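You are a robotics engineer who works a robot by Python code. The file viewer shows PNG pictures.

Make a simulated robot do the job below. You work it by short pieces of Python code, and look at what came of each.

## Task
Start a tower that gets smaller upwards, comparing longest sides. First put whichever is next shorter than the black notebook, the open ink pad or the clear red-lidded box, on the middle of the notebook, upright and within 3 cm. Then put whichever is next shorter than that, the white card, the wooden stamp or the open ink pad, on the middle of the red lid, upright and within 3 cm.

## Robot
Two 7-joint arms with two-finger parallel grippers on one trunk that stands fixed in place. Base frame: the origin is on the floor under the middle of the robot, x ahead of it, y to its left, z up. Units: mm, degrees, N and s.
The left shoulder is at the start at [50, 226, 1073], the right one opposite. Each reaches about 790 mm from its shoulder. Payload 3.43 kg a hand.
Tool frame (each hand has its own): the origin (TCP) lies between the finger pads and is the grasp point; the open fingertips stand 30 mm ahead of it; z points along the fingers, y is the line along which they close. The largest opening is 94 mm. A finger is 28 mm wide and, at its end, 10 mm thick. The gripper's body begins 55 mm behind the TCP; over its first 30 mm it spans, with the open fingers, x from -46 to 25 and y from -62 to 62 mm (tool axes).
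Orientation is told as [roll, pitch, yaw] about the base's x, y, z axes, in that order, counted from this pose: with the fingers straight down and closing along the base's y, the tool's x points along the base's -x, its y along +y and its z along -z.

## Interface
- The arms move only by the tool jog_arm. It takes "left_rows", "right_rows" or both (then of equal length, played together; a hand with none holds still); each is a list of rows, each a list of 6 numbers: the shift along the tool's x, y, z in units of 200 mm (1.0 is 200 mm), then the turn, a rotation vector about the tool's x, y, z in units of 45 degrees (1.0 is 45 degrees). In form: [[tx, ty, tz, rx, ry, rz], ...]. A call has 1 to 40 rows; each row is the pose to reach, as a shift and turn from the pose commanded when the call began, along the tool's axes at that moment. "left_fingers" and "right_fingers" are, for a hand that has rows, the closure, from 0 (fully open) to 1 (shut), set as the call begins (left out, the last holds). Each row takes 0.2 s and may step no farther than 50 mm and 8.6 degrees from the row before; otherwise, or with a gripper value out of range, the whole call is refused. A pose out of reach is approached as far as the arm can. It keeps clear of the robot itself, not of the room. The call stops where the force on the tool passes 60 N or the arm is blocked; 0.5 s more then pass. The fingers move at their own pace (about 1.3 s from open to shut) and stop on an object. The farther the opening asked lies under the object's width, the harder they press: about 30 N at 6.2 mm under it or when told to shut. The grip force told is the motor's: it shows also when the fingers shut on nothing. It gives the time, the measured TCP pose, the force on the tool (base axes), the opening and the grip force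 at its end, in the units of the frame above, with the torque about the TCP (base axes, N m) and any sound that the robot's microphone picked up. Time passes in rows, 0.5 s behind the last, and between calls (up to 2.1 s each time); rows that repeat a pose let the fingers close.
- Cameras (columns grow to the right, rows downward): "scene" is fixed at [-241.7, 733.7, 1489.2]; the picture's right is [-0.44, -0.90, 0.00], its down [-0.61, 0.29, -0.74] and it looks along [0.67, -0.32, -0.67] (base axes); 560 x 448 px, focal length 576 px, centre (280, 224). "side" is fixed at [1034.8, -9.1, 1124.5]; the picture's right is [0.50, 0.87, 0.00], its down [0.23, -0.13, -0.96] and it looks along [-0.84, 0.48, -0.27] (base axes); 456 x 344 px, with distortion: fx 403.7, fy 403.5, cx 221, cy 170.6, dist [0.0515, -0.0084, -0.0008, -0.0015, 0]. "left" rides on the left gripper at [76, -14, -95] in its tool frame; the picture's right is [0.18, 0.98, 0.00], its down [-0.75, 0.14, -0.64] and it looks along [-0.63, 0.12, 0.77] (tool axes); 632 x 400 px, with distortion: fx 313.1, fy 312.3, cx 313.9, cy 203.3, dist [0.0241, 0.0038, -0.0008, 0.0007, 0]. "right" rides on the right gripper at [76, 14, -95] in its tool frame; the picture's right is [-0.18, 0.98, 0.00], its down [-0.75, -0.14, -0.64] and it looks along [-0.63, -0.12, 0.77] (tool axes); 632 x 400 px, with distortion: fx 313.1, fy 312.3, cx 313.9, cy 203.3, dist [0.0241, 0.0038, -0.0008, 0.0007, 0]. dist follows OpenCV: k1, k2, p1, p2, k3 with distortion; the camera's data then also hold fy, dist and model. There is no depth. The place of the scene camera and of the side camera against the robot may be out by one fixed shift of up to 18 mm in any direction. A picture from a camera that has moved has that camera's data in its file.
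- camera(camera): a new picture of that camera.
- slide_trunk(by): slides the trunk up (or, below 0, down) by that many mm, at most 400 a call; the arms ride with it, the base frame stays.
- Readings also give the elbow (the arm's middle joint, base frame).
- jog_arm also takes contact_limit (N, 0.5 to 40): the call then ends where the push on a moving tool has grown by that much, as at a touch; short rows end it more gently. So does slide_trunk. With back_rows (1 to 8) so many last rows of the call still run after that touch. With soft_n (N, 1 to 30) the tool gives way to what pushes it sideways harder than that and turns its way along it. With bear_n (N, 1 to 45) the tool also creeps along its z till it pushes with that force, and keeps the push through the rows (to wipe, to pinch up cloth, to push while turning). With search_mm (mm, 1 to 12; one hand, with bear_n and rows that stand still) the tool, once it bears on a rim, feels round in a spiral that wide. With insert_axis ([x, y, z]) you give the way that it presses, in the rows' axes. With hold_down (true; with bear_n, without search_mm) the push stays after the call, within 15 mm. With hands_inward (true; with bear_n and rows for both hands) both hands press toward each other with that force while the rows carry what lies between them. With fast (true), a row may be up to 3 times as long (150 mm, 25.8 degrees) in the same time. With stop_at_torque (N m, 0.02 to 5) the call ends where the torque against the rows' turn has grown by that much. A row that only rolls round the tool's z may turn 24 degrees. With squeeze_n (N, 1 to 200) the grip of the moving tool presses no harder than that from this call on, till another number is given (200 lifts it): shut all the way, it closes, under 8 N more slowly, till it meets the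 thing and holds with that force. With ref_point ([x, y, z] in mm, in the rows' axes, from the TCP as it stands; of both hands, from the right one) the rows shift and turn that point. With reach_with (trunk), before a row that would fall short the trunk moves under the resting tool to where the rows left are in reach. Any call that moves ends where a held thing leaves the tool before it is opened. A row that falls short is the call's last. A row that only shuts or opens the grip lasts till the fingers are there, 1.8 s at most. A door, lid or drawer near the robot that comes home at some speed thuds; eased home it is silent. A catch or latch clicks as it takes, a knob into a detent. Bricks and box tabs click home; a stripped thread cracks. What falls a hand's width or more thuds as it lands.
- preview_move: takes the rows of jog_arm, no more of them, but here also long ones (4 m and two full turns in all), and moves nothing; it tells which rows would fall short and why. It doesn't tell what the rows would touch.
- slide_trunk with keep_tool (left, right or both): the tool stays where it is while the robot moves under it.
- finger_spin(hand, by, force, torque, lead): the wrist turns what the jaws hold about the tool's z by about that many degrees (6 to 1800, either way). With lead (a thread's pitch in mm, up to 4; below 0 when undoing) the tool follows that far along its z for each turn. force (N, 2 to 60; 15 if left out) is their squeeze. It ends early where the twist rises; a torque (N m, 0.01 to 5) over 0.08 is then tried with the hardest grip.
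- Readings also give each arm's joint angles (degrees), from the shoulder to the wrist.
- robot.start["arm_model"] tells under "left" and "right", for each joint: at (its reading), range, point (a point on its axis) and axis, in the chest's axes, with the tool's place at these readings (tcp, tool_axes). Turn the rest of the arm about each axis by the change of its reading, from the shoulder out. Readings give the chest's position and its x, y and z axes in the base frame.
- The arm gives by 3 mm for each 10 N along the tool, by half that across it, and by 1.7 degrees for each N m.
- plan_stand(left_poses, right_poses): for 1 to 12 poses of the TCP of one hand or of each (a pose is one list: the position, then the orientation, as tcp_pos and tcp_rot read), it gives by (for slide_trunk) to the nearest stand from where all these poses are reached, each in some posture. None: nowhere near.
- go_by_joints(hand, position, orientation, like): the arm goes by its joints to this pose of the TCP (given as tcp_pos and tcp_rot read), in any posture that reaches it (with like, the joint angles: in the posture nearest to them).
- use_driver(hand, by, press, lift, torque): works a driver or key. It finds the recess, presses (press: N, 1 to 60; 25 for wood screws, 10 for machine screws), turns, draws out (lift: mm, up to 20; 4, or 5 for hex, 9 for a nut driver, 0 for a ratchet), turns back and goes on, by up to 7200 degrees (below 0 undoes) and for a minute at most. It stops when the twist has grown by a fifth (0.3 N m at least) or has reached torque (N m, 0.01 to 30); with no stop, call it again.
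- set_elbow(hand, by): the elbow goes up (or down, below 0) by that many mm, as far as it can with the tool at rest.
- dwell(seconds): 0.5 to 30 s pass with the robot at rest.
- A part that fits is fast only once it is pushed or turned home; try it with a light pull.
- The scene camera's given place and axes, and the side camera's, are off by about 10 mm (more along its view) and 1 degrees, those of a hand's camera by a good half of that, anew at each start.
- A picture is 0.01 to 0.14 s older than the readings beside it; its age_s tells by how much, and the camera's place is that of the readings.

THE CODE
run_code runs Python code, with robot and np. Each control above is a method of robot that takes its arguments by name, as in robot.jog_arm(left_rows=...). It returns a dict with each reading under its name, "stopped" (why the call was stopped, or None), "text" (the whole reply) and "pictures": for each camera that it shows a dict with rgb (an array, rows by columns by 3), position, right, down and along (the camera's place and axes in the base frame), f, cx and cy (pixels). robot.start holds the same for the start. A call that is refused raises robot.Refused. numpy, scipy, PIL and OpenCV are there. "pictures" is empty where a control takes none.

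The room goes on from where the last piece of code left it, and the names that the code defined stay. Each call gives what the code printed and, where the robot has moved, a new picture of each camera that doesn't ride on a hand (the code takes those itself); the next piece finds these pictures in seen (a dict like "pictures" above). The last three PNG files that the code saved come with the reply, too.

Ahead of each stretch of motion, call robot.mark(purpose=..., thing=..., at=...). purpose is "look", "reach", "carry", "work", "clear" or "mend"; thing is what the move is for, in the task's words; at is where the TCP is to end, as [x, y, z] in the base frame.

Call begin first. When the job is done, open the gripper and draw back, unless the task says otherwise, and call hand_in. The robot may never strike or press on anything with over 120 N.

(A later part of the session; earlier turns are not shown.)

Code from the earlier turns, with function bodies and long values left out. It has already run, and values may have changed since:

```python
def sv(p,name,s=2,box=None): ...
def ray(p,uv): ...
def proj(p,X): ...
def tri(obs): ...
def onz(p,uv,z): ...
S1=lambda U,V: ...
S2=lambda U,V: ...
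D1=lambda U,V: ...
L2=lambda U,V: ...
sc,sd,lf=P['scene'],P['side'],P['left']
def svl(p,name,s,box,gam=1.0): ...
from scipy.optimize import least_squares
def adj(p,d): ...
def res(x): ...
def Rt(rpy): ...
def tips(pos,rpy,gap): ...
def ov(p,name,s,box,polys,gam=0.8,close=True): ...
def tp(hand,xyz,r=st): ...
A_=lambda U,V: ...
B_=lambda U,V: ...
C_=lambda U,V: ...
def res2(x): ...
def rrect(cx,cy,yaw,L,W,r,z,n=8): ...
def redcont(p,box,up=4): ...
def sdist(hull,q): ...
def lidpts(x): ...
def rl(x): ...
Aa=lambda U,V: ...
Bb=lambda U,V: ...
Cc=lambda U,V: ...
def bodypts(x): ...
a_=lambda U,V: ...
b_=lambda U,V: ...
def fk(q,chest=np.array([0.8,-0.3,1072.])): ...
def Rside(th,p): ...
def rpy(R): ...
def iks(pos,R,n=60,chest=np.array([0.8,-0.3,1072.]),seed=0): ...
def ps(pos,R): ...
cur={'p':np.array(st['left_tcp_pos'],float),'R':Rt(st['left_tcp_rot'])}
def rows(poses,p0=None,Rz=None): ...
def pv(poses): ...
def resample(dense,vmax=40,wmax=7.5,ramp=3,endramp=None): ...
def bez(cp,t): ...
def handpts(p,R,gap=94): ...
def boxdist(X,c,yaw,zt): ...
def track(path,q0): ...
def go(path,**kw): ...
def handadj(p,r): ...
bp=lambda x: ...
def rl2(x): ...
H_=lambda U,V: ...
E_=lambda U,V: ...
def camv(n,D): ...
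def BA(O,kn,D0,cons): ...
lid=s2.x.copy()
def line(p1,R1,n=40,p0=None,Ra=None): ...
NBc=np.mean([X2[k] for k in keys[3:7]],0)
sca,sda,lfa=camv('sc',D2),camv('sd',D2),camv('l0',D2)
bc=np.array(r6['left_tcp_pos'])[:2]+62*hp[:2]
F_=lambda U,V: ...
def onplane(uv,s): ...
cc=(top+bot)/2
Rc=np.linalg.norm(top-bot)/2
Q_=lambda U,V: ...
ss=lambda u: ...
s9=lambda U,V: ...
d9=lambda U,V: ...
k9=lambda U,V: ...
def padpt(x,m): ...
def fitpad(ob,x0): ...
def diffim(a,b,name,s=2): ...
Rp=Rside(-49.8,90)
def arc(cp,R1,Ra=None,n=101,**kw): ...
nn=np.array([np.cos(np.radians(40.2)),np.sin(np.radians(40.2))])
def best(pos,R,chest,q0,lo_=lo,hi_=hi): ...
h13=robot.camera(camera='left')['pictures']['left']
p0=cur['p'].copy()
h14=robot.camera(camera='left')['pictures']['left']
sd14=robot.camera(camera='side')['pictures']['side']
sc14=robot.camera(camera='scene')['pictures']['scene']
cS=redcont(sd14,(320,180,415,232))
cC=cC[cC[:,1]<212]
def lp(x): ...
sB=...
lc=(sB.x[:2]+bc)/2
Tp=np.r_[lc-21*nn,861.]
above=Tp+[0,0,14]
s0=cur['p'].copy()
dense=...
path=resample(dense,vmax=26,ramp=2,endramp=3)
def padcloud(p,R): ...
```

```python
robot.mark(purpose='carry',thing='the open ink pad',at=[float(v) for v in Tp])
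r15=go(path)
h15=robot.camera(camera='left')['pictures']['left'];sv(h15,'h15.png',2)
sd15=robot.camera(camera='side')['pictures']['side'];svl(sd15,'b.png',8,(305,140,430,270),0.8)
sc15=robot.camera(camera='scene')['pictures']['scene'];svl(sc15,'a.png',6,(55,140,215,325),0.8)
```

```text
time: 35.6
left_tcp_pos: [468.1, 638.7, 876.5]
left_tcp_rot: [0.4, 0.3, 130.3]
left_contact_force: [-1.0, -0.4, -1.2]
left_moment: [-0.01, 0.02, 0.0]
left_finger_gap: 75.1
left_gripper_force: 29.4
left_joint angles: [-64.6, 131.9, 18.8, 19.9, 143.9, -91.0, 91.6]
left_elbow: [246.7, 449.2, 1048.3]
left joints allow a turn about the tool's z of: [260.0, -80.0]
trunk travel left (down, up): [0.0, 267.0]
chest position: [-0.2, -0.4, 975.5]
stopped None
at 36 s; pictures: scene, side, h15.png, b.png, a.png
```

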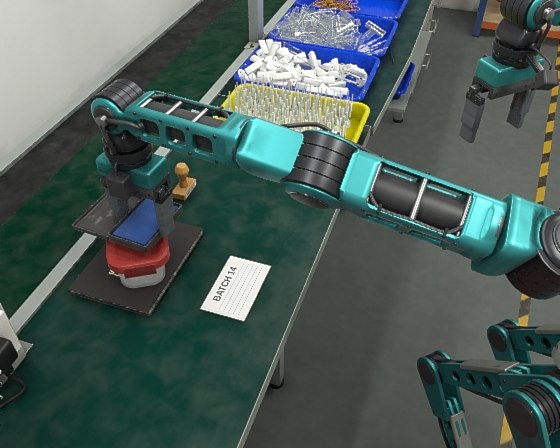

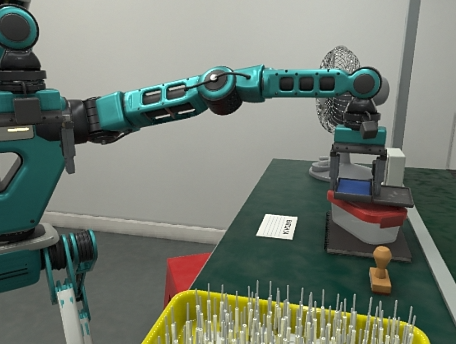

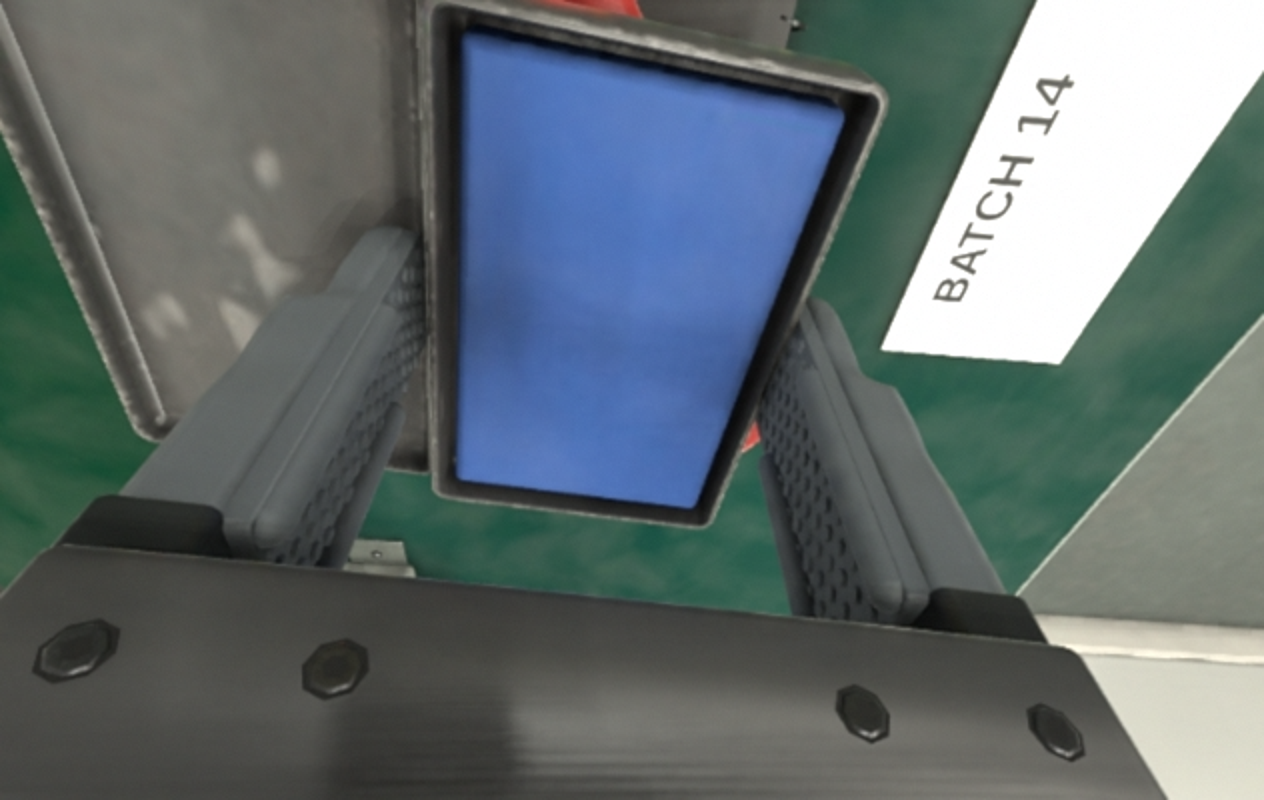

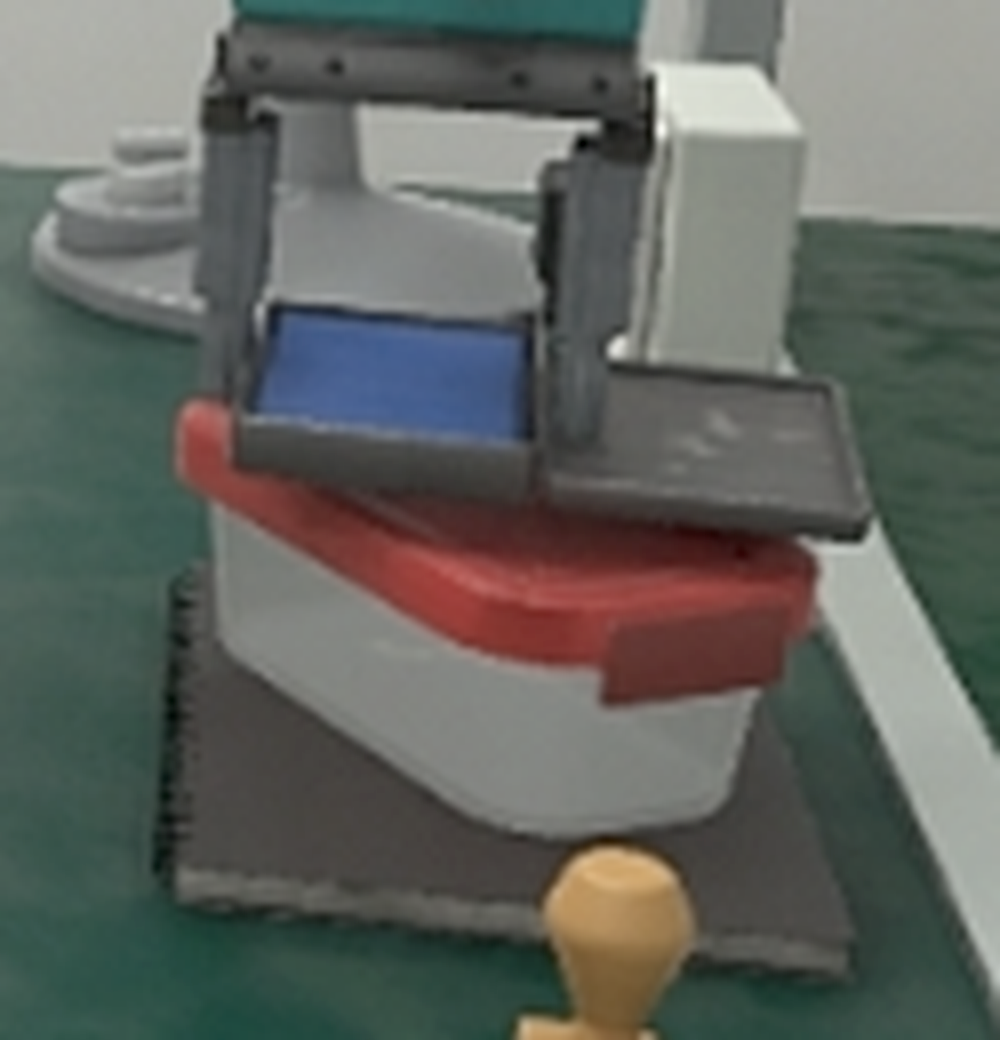

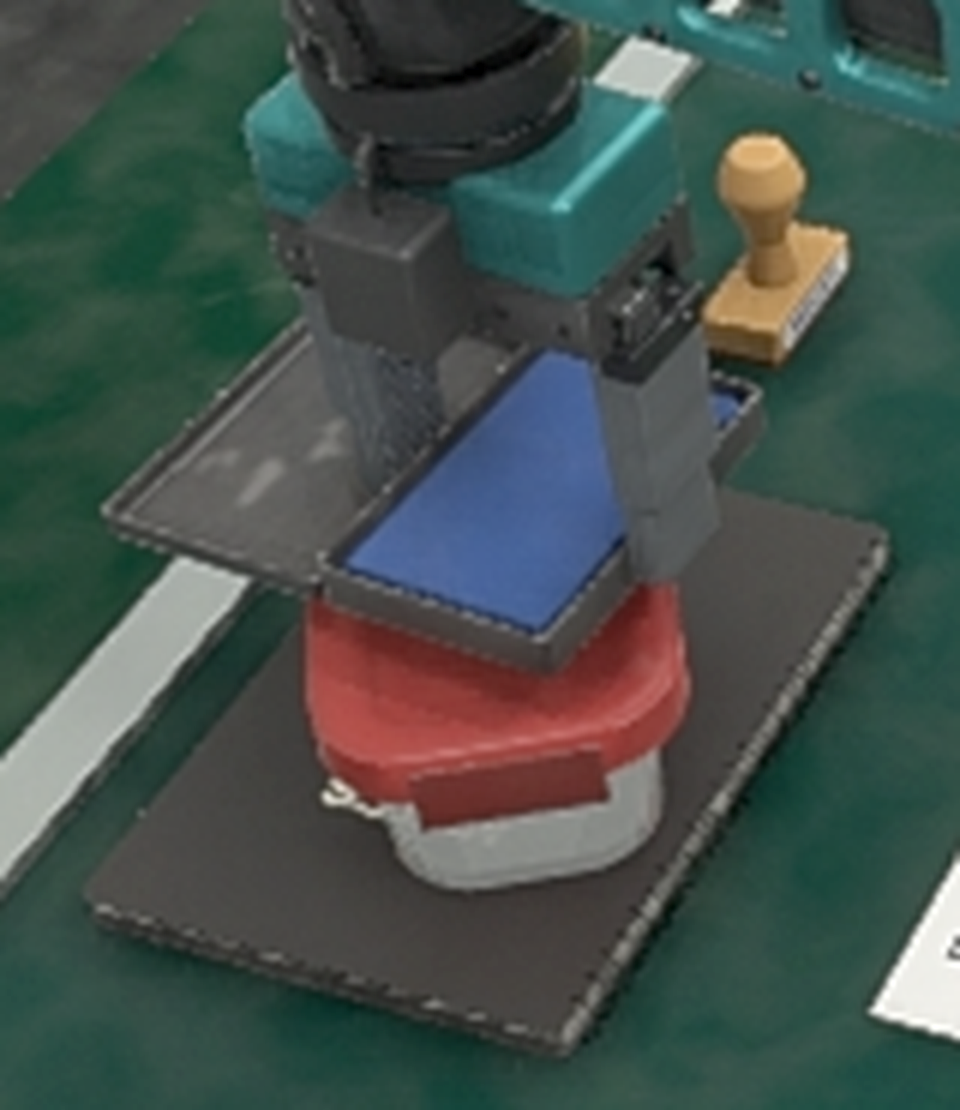

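```python
p0=cur['p'].copy();sh=np.array([-2.6,-0.4])
ds=(3,6,8.5,10.5,12,13.2,14.4,15.5,16.6,17.7,18.8)
path=[(np.r_[p0[:2]+sh*min(1,(i+1)/3),p0[2]-d],Rp) for i,d in enumerate(ds)]
t_=pv(path);print(t_);assert t_.startswith('every')
robot.mark(purpose='carry',thing='the open ink pad',at=[float(p0[0]+sh[0]),float(p0[1]+sh[1]),862.])
r16=go(path,contact_limit=2.5)
h16=robot.camera(camera='left')['pictures']['left'];sv(h16,'h16.png',2)
sd16=robot.camera(camera='side')['pictures']['side'];svl(sd16,'b.png',8,(305,140,430,270),0.8)
```

```text
every row is in reach
time: 37.4
left_tcp_pos: [465.0, 639.6, 864.7]
left_tcp_rot: [0.3, 0.3, 130.4]
left_contact_force: [-0.3, 0.2, 0.3]
left_moment: [0.01, -0.07, -0.01]
left_finger_gap: 75.1
left_gripper_force: 29.4
left_joint angles: [-63.5, 130.6, 18.5, 23.7, 143.1, -88.3, 92.6]
left_elbow: [238.5, 452.0, 1046.7]
left joints allow a turn about the tool's z of: [270.0, -80.0]
trunk travel left (down, up): [-2.0, 264.0]
chest position: [-0.3, -0.5, 975.5]
stopped in row 6 (left hand): the force on the tool changed by as much as was asked; the commanded pose now lies on the row's line, as far along as the tool got
stopped stopped in row 6 (left hand): the force on the tool changed by as much as was asked; the commanded pose now lies on the row's line, as far along as the tool got
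at 37 s; pictures: scene, side, h16.png, b.png
```

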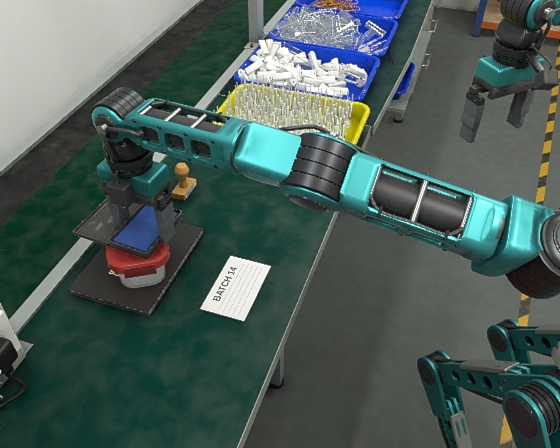

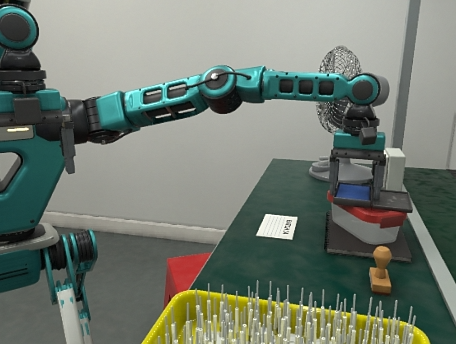

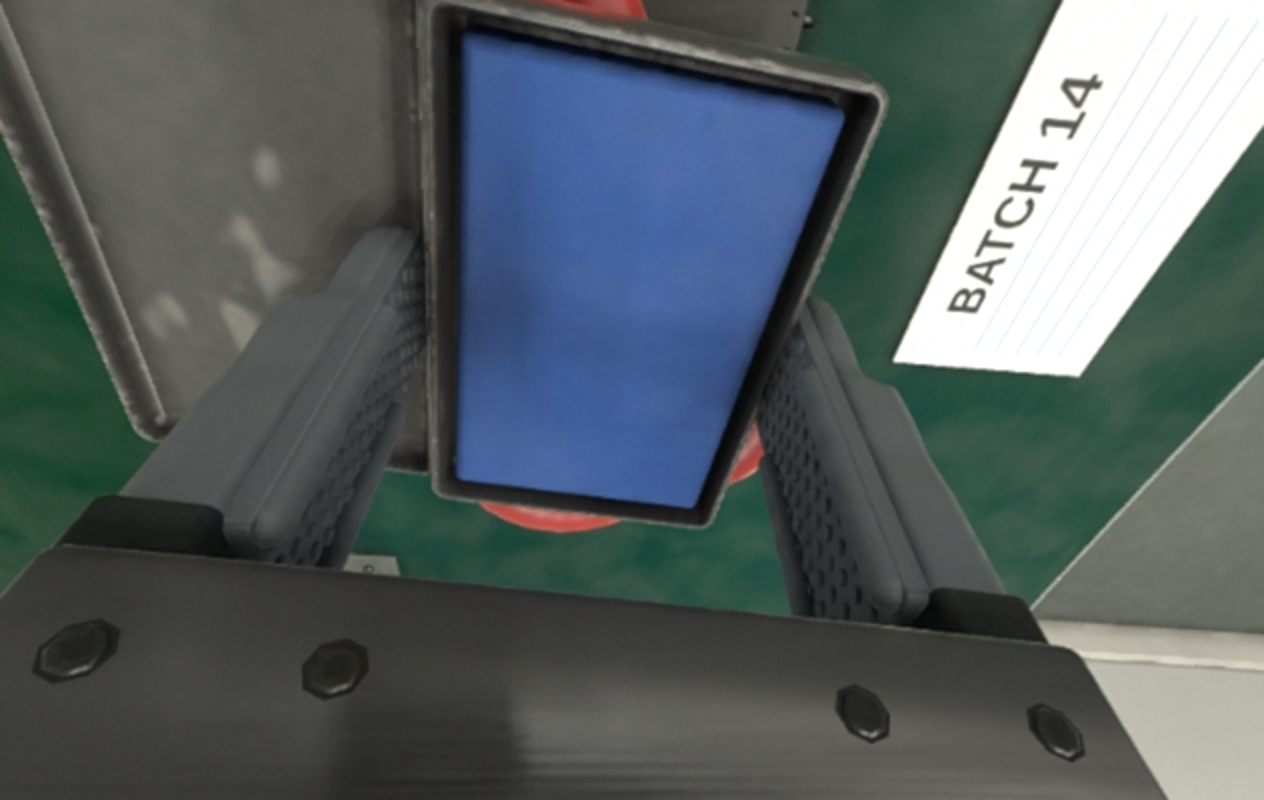

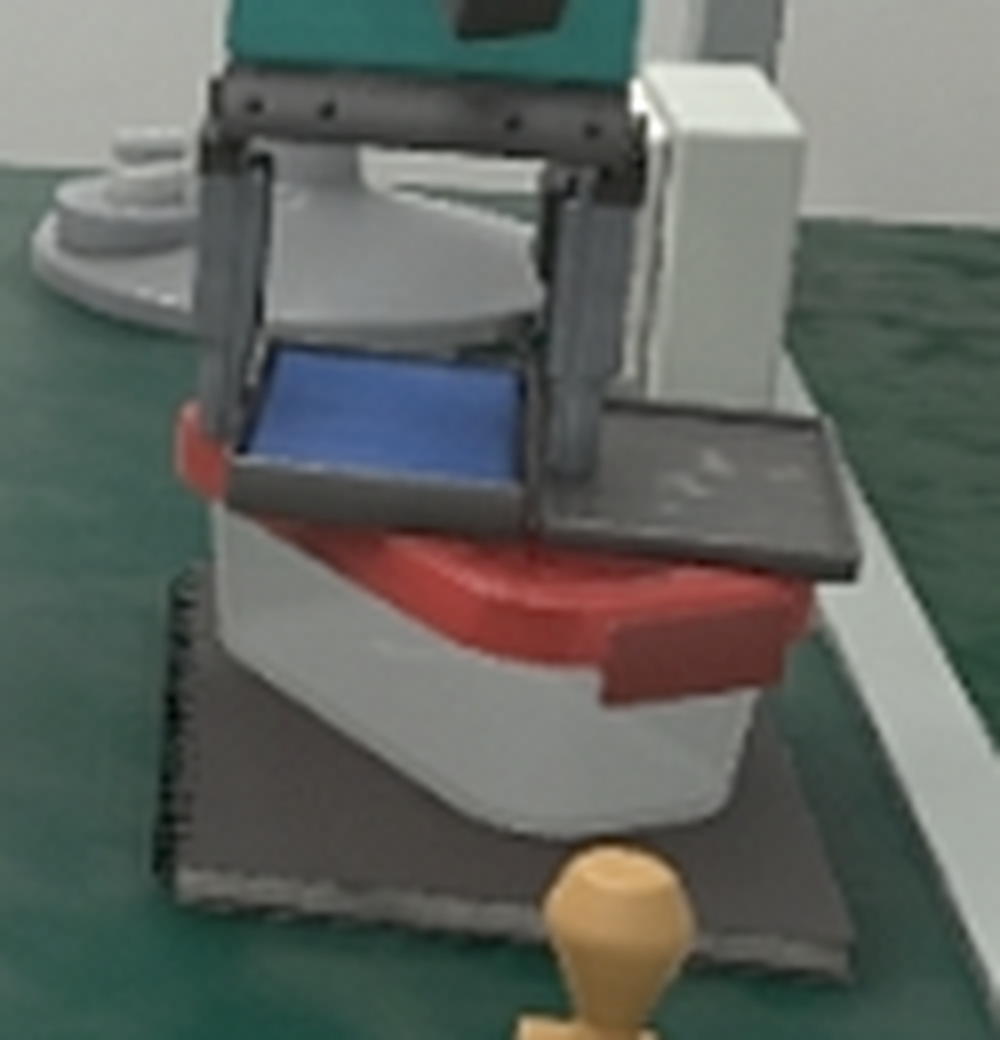

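```python
cur['R']=Rp;s0=cur['p'].copy()
end=s0+np.r_[-150*nn,75]
b0=s0+[0,0,1.2]
path=[(s0+[0,0,d],Rp) for d in(0.4,0.8,1.0,1.2)]+resample([(bez([b0,b0+np.r_[-1*nn,38],b0+np.r_[-20*nn,60],end],t),Rp) for t in np.linspace(0,1,101)],vmax=32,ramp=3,endramp=2)
for p,R in path: print(p-s0,end=' ')
t_=pv(path);print(t_);assert t_.startswith('every')
robot.mark(purpose='clear',thing='the open ink pad',at=[float(v) for v in end])
r17=go(path,left_fingers=0)
h17=robot.camera(camera='left')['pictures']['left'];sv(h17,'h17.png',2)
sd17=robot.camera(camera='side')['pictures']['side'];svl(sd17,'b.png',8,(305,140,430,270),0.8)
sc17=robot.camera(camera='scene')['pictures']['scene'];svl(sc17,'a.png',6,(55,140,215,325),0.8)
```

```text
[0.  0.  0.4] [0.  0.  0.8] [0. 0. 1.] [0.  0.  1.2] [-0.3 -0.3  8.2] [-2.6 -2.2 22. ] [-11.7  -9.9  39.2] [-30.2 -25.6  53.3] [-50.8 -42.9  61.7] [-71.9 -60.7  67.4] [-93.2 -78.7  71.7] [-107.4  -90.8   74. ] [-114.6  -96.8   75. ] every row is in reach
time: 40.6
left_tcp_pos: [351.5, 543.7, 936.8]
left_tcp_rot: [0.3, 0.3, 130.4]
left_contact_force: [0.9, -0.6, 0.3]
left_moment: [0.03, 0.0, -0.03]
left_finger_gap: 93.9
left_gripper_force: 0.0
left_joint angles: [2.7, 122.2, -9.9, 86.3, 122.9, -86.3, 122.0]
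left_elbow: [61.7, 485.0, 1136.0]
left joints allow a turn about the tool's z of: [300.0, -70.0]
trunk travel left (down, up): [-2.0, 264.0]
chest position: [-0.1, -0.4, 975.4]
stopped None
at 41 s; pictures: scene, side, h17.png, b.png, a.png
```

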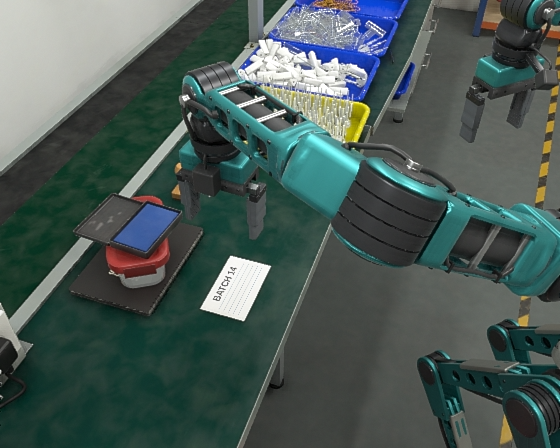

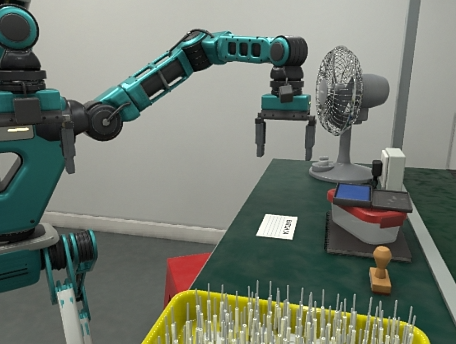

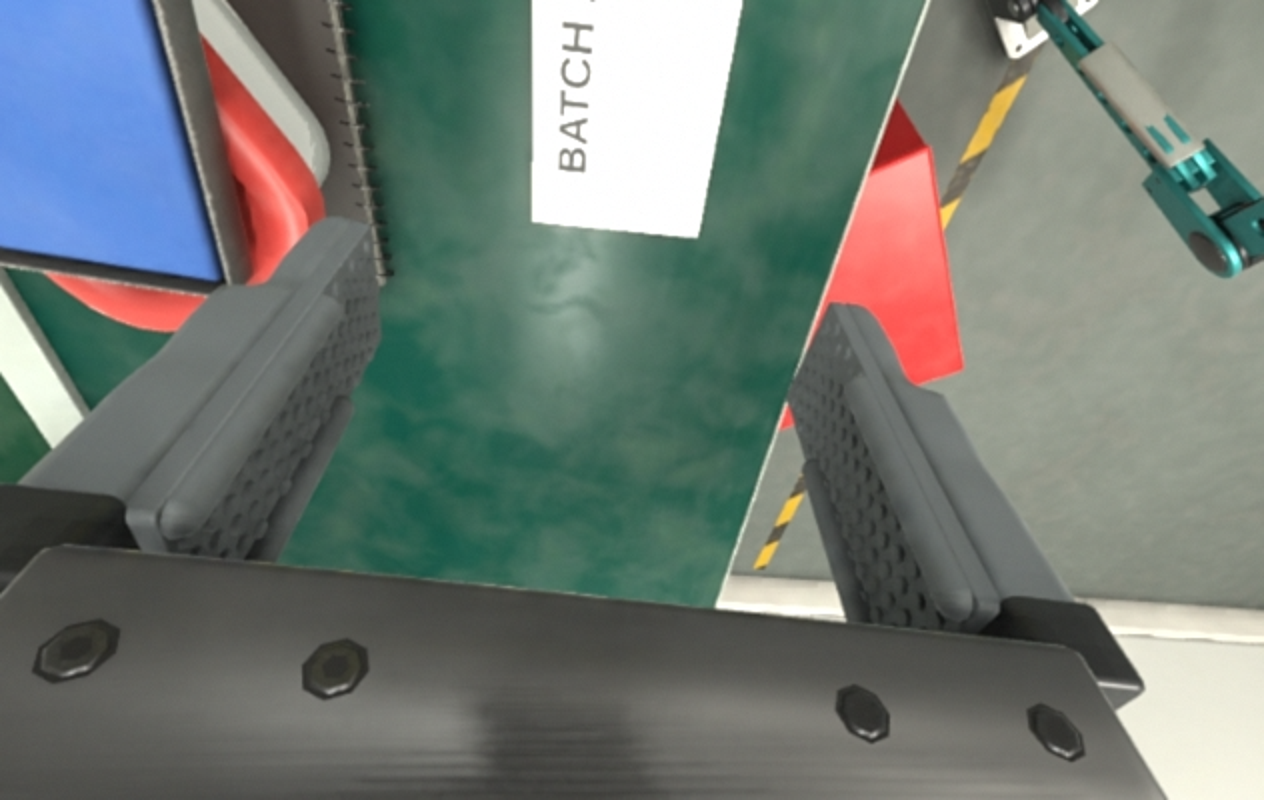

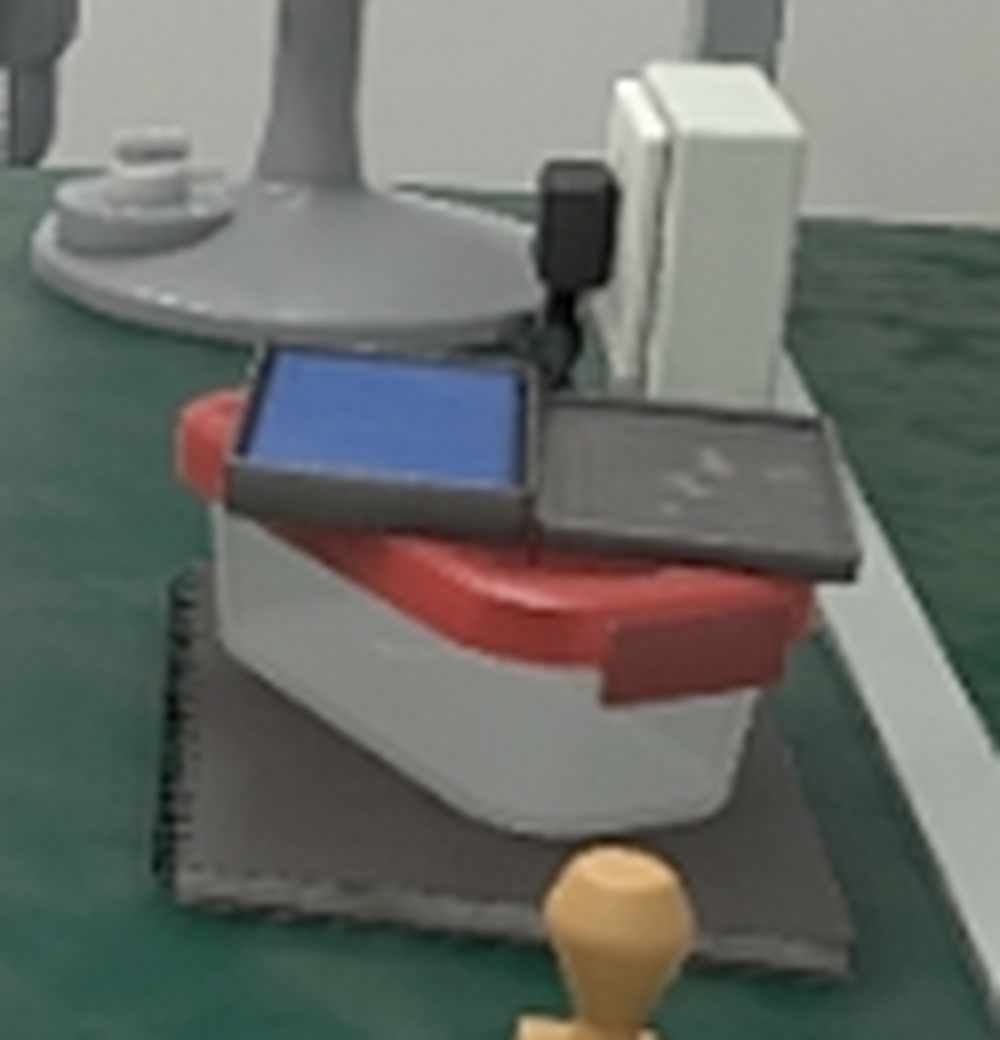

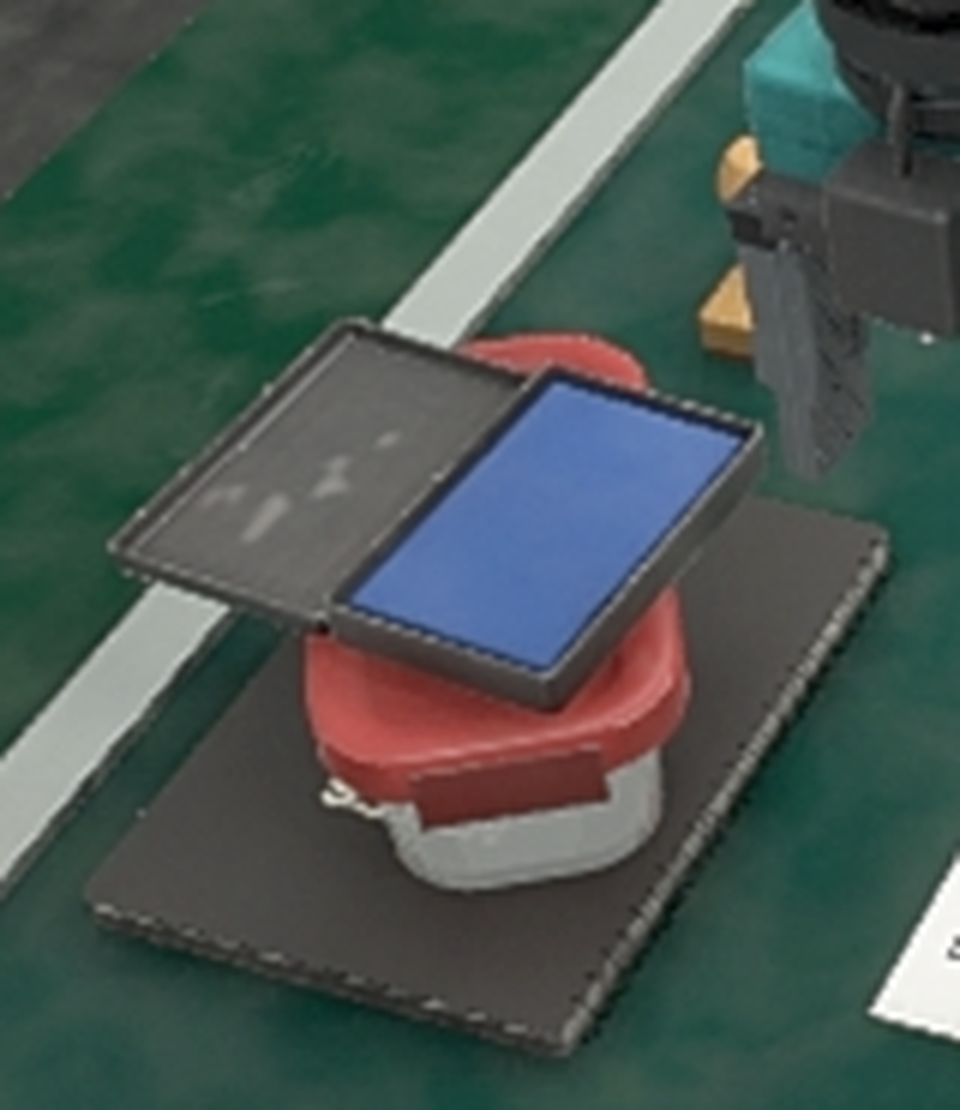

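```python
s17=lambda U,V:(55+U/6,140+V/6);d17=lambda U,V:(305+U/8,140+V/8)
ob=[(sca,k,s17(*q),.5) for k,q in {'bn-':(764,426),'bn+':(548,683),'bf-':(550,364),'bf+':(326,604),'lf+':(108,547),'lf-':(352,317)}.items()]
ob+=[(sda,k,d17(*q),.5) for k,q in {'bn-':(228,460),'bn+':(265,342),'bf+':(535,365),'bf-':(530,492),'lf-':(860,556),'lf+':(828,417)}.items()]
s=fitpad(ob,[465,640,829,0,0,-50]);print(s.x,np.abs(s.fun).max())
mid=padpt(s.x,[0,36,6]);L=sB.x[:2]
print('pad middle to lid middle',np.linalg.norm(mid[:2]-L).round(1),'base middle',np.linalg.norm(s.x[:2]-L).round(1),'box to notebook',np.linalg.norm(L-NBc[:2]).round(1))
diffim(sd,sd17,'a.png');diffim(sc,sc17,'b.png')
```

```text
[465.2 637.5 831.4  -0.4  -0.2 -49.9] 2.1034736002733894
pad middle to lid middle 13.1 base middle 23.1 box to notebook 6.0
at 41 s; pictures: a.png, b.png
```

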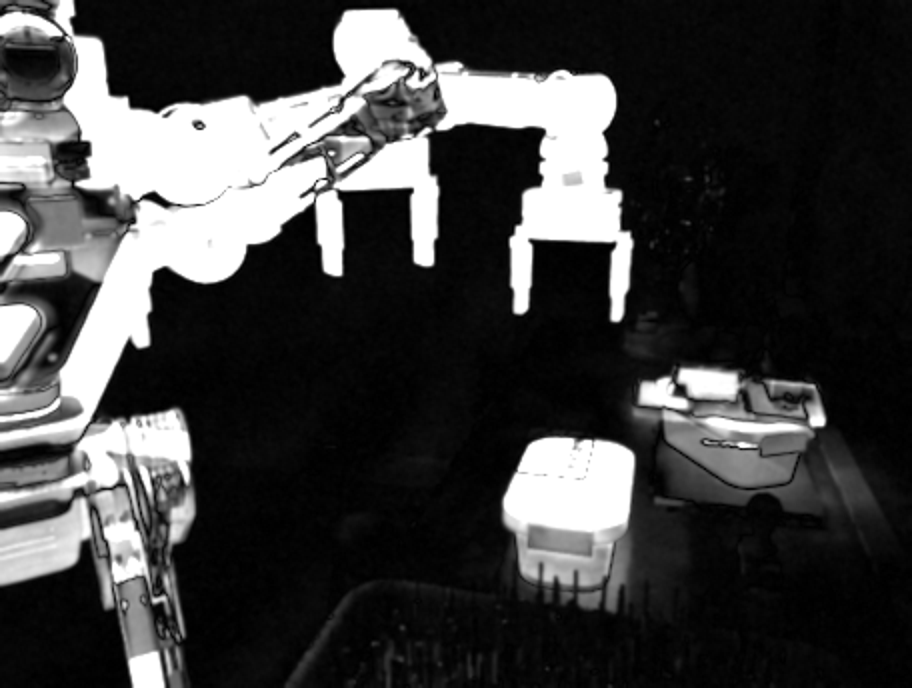

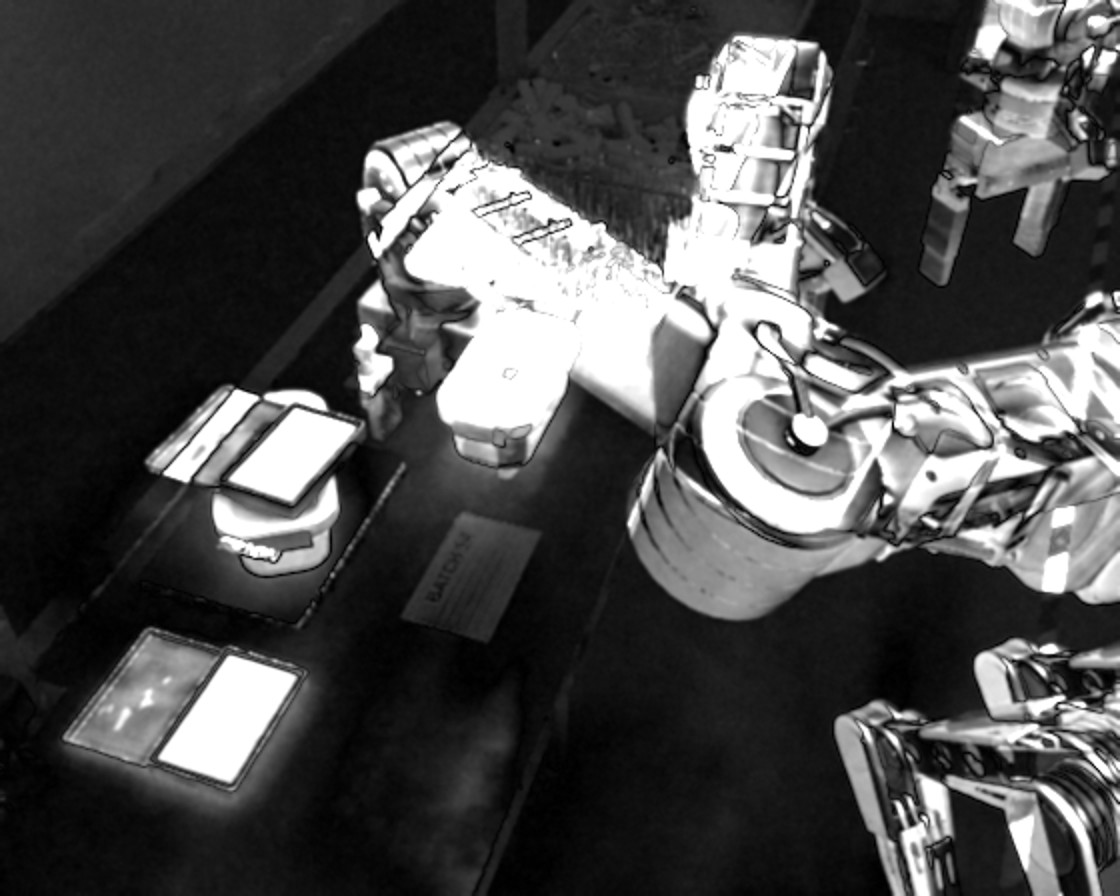

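Request:
hand_in()

```text
Handed in.
```

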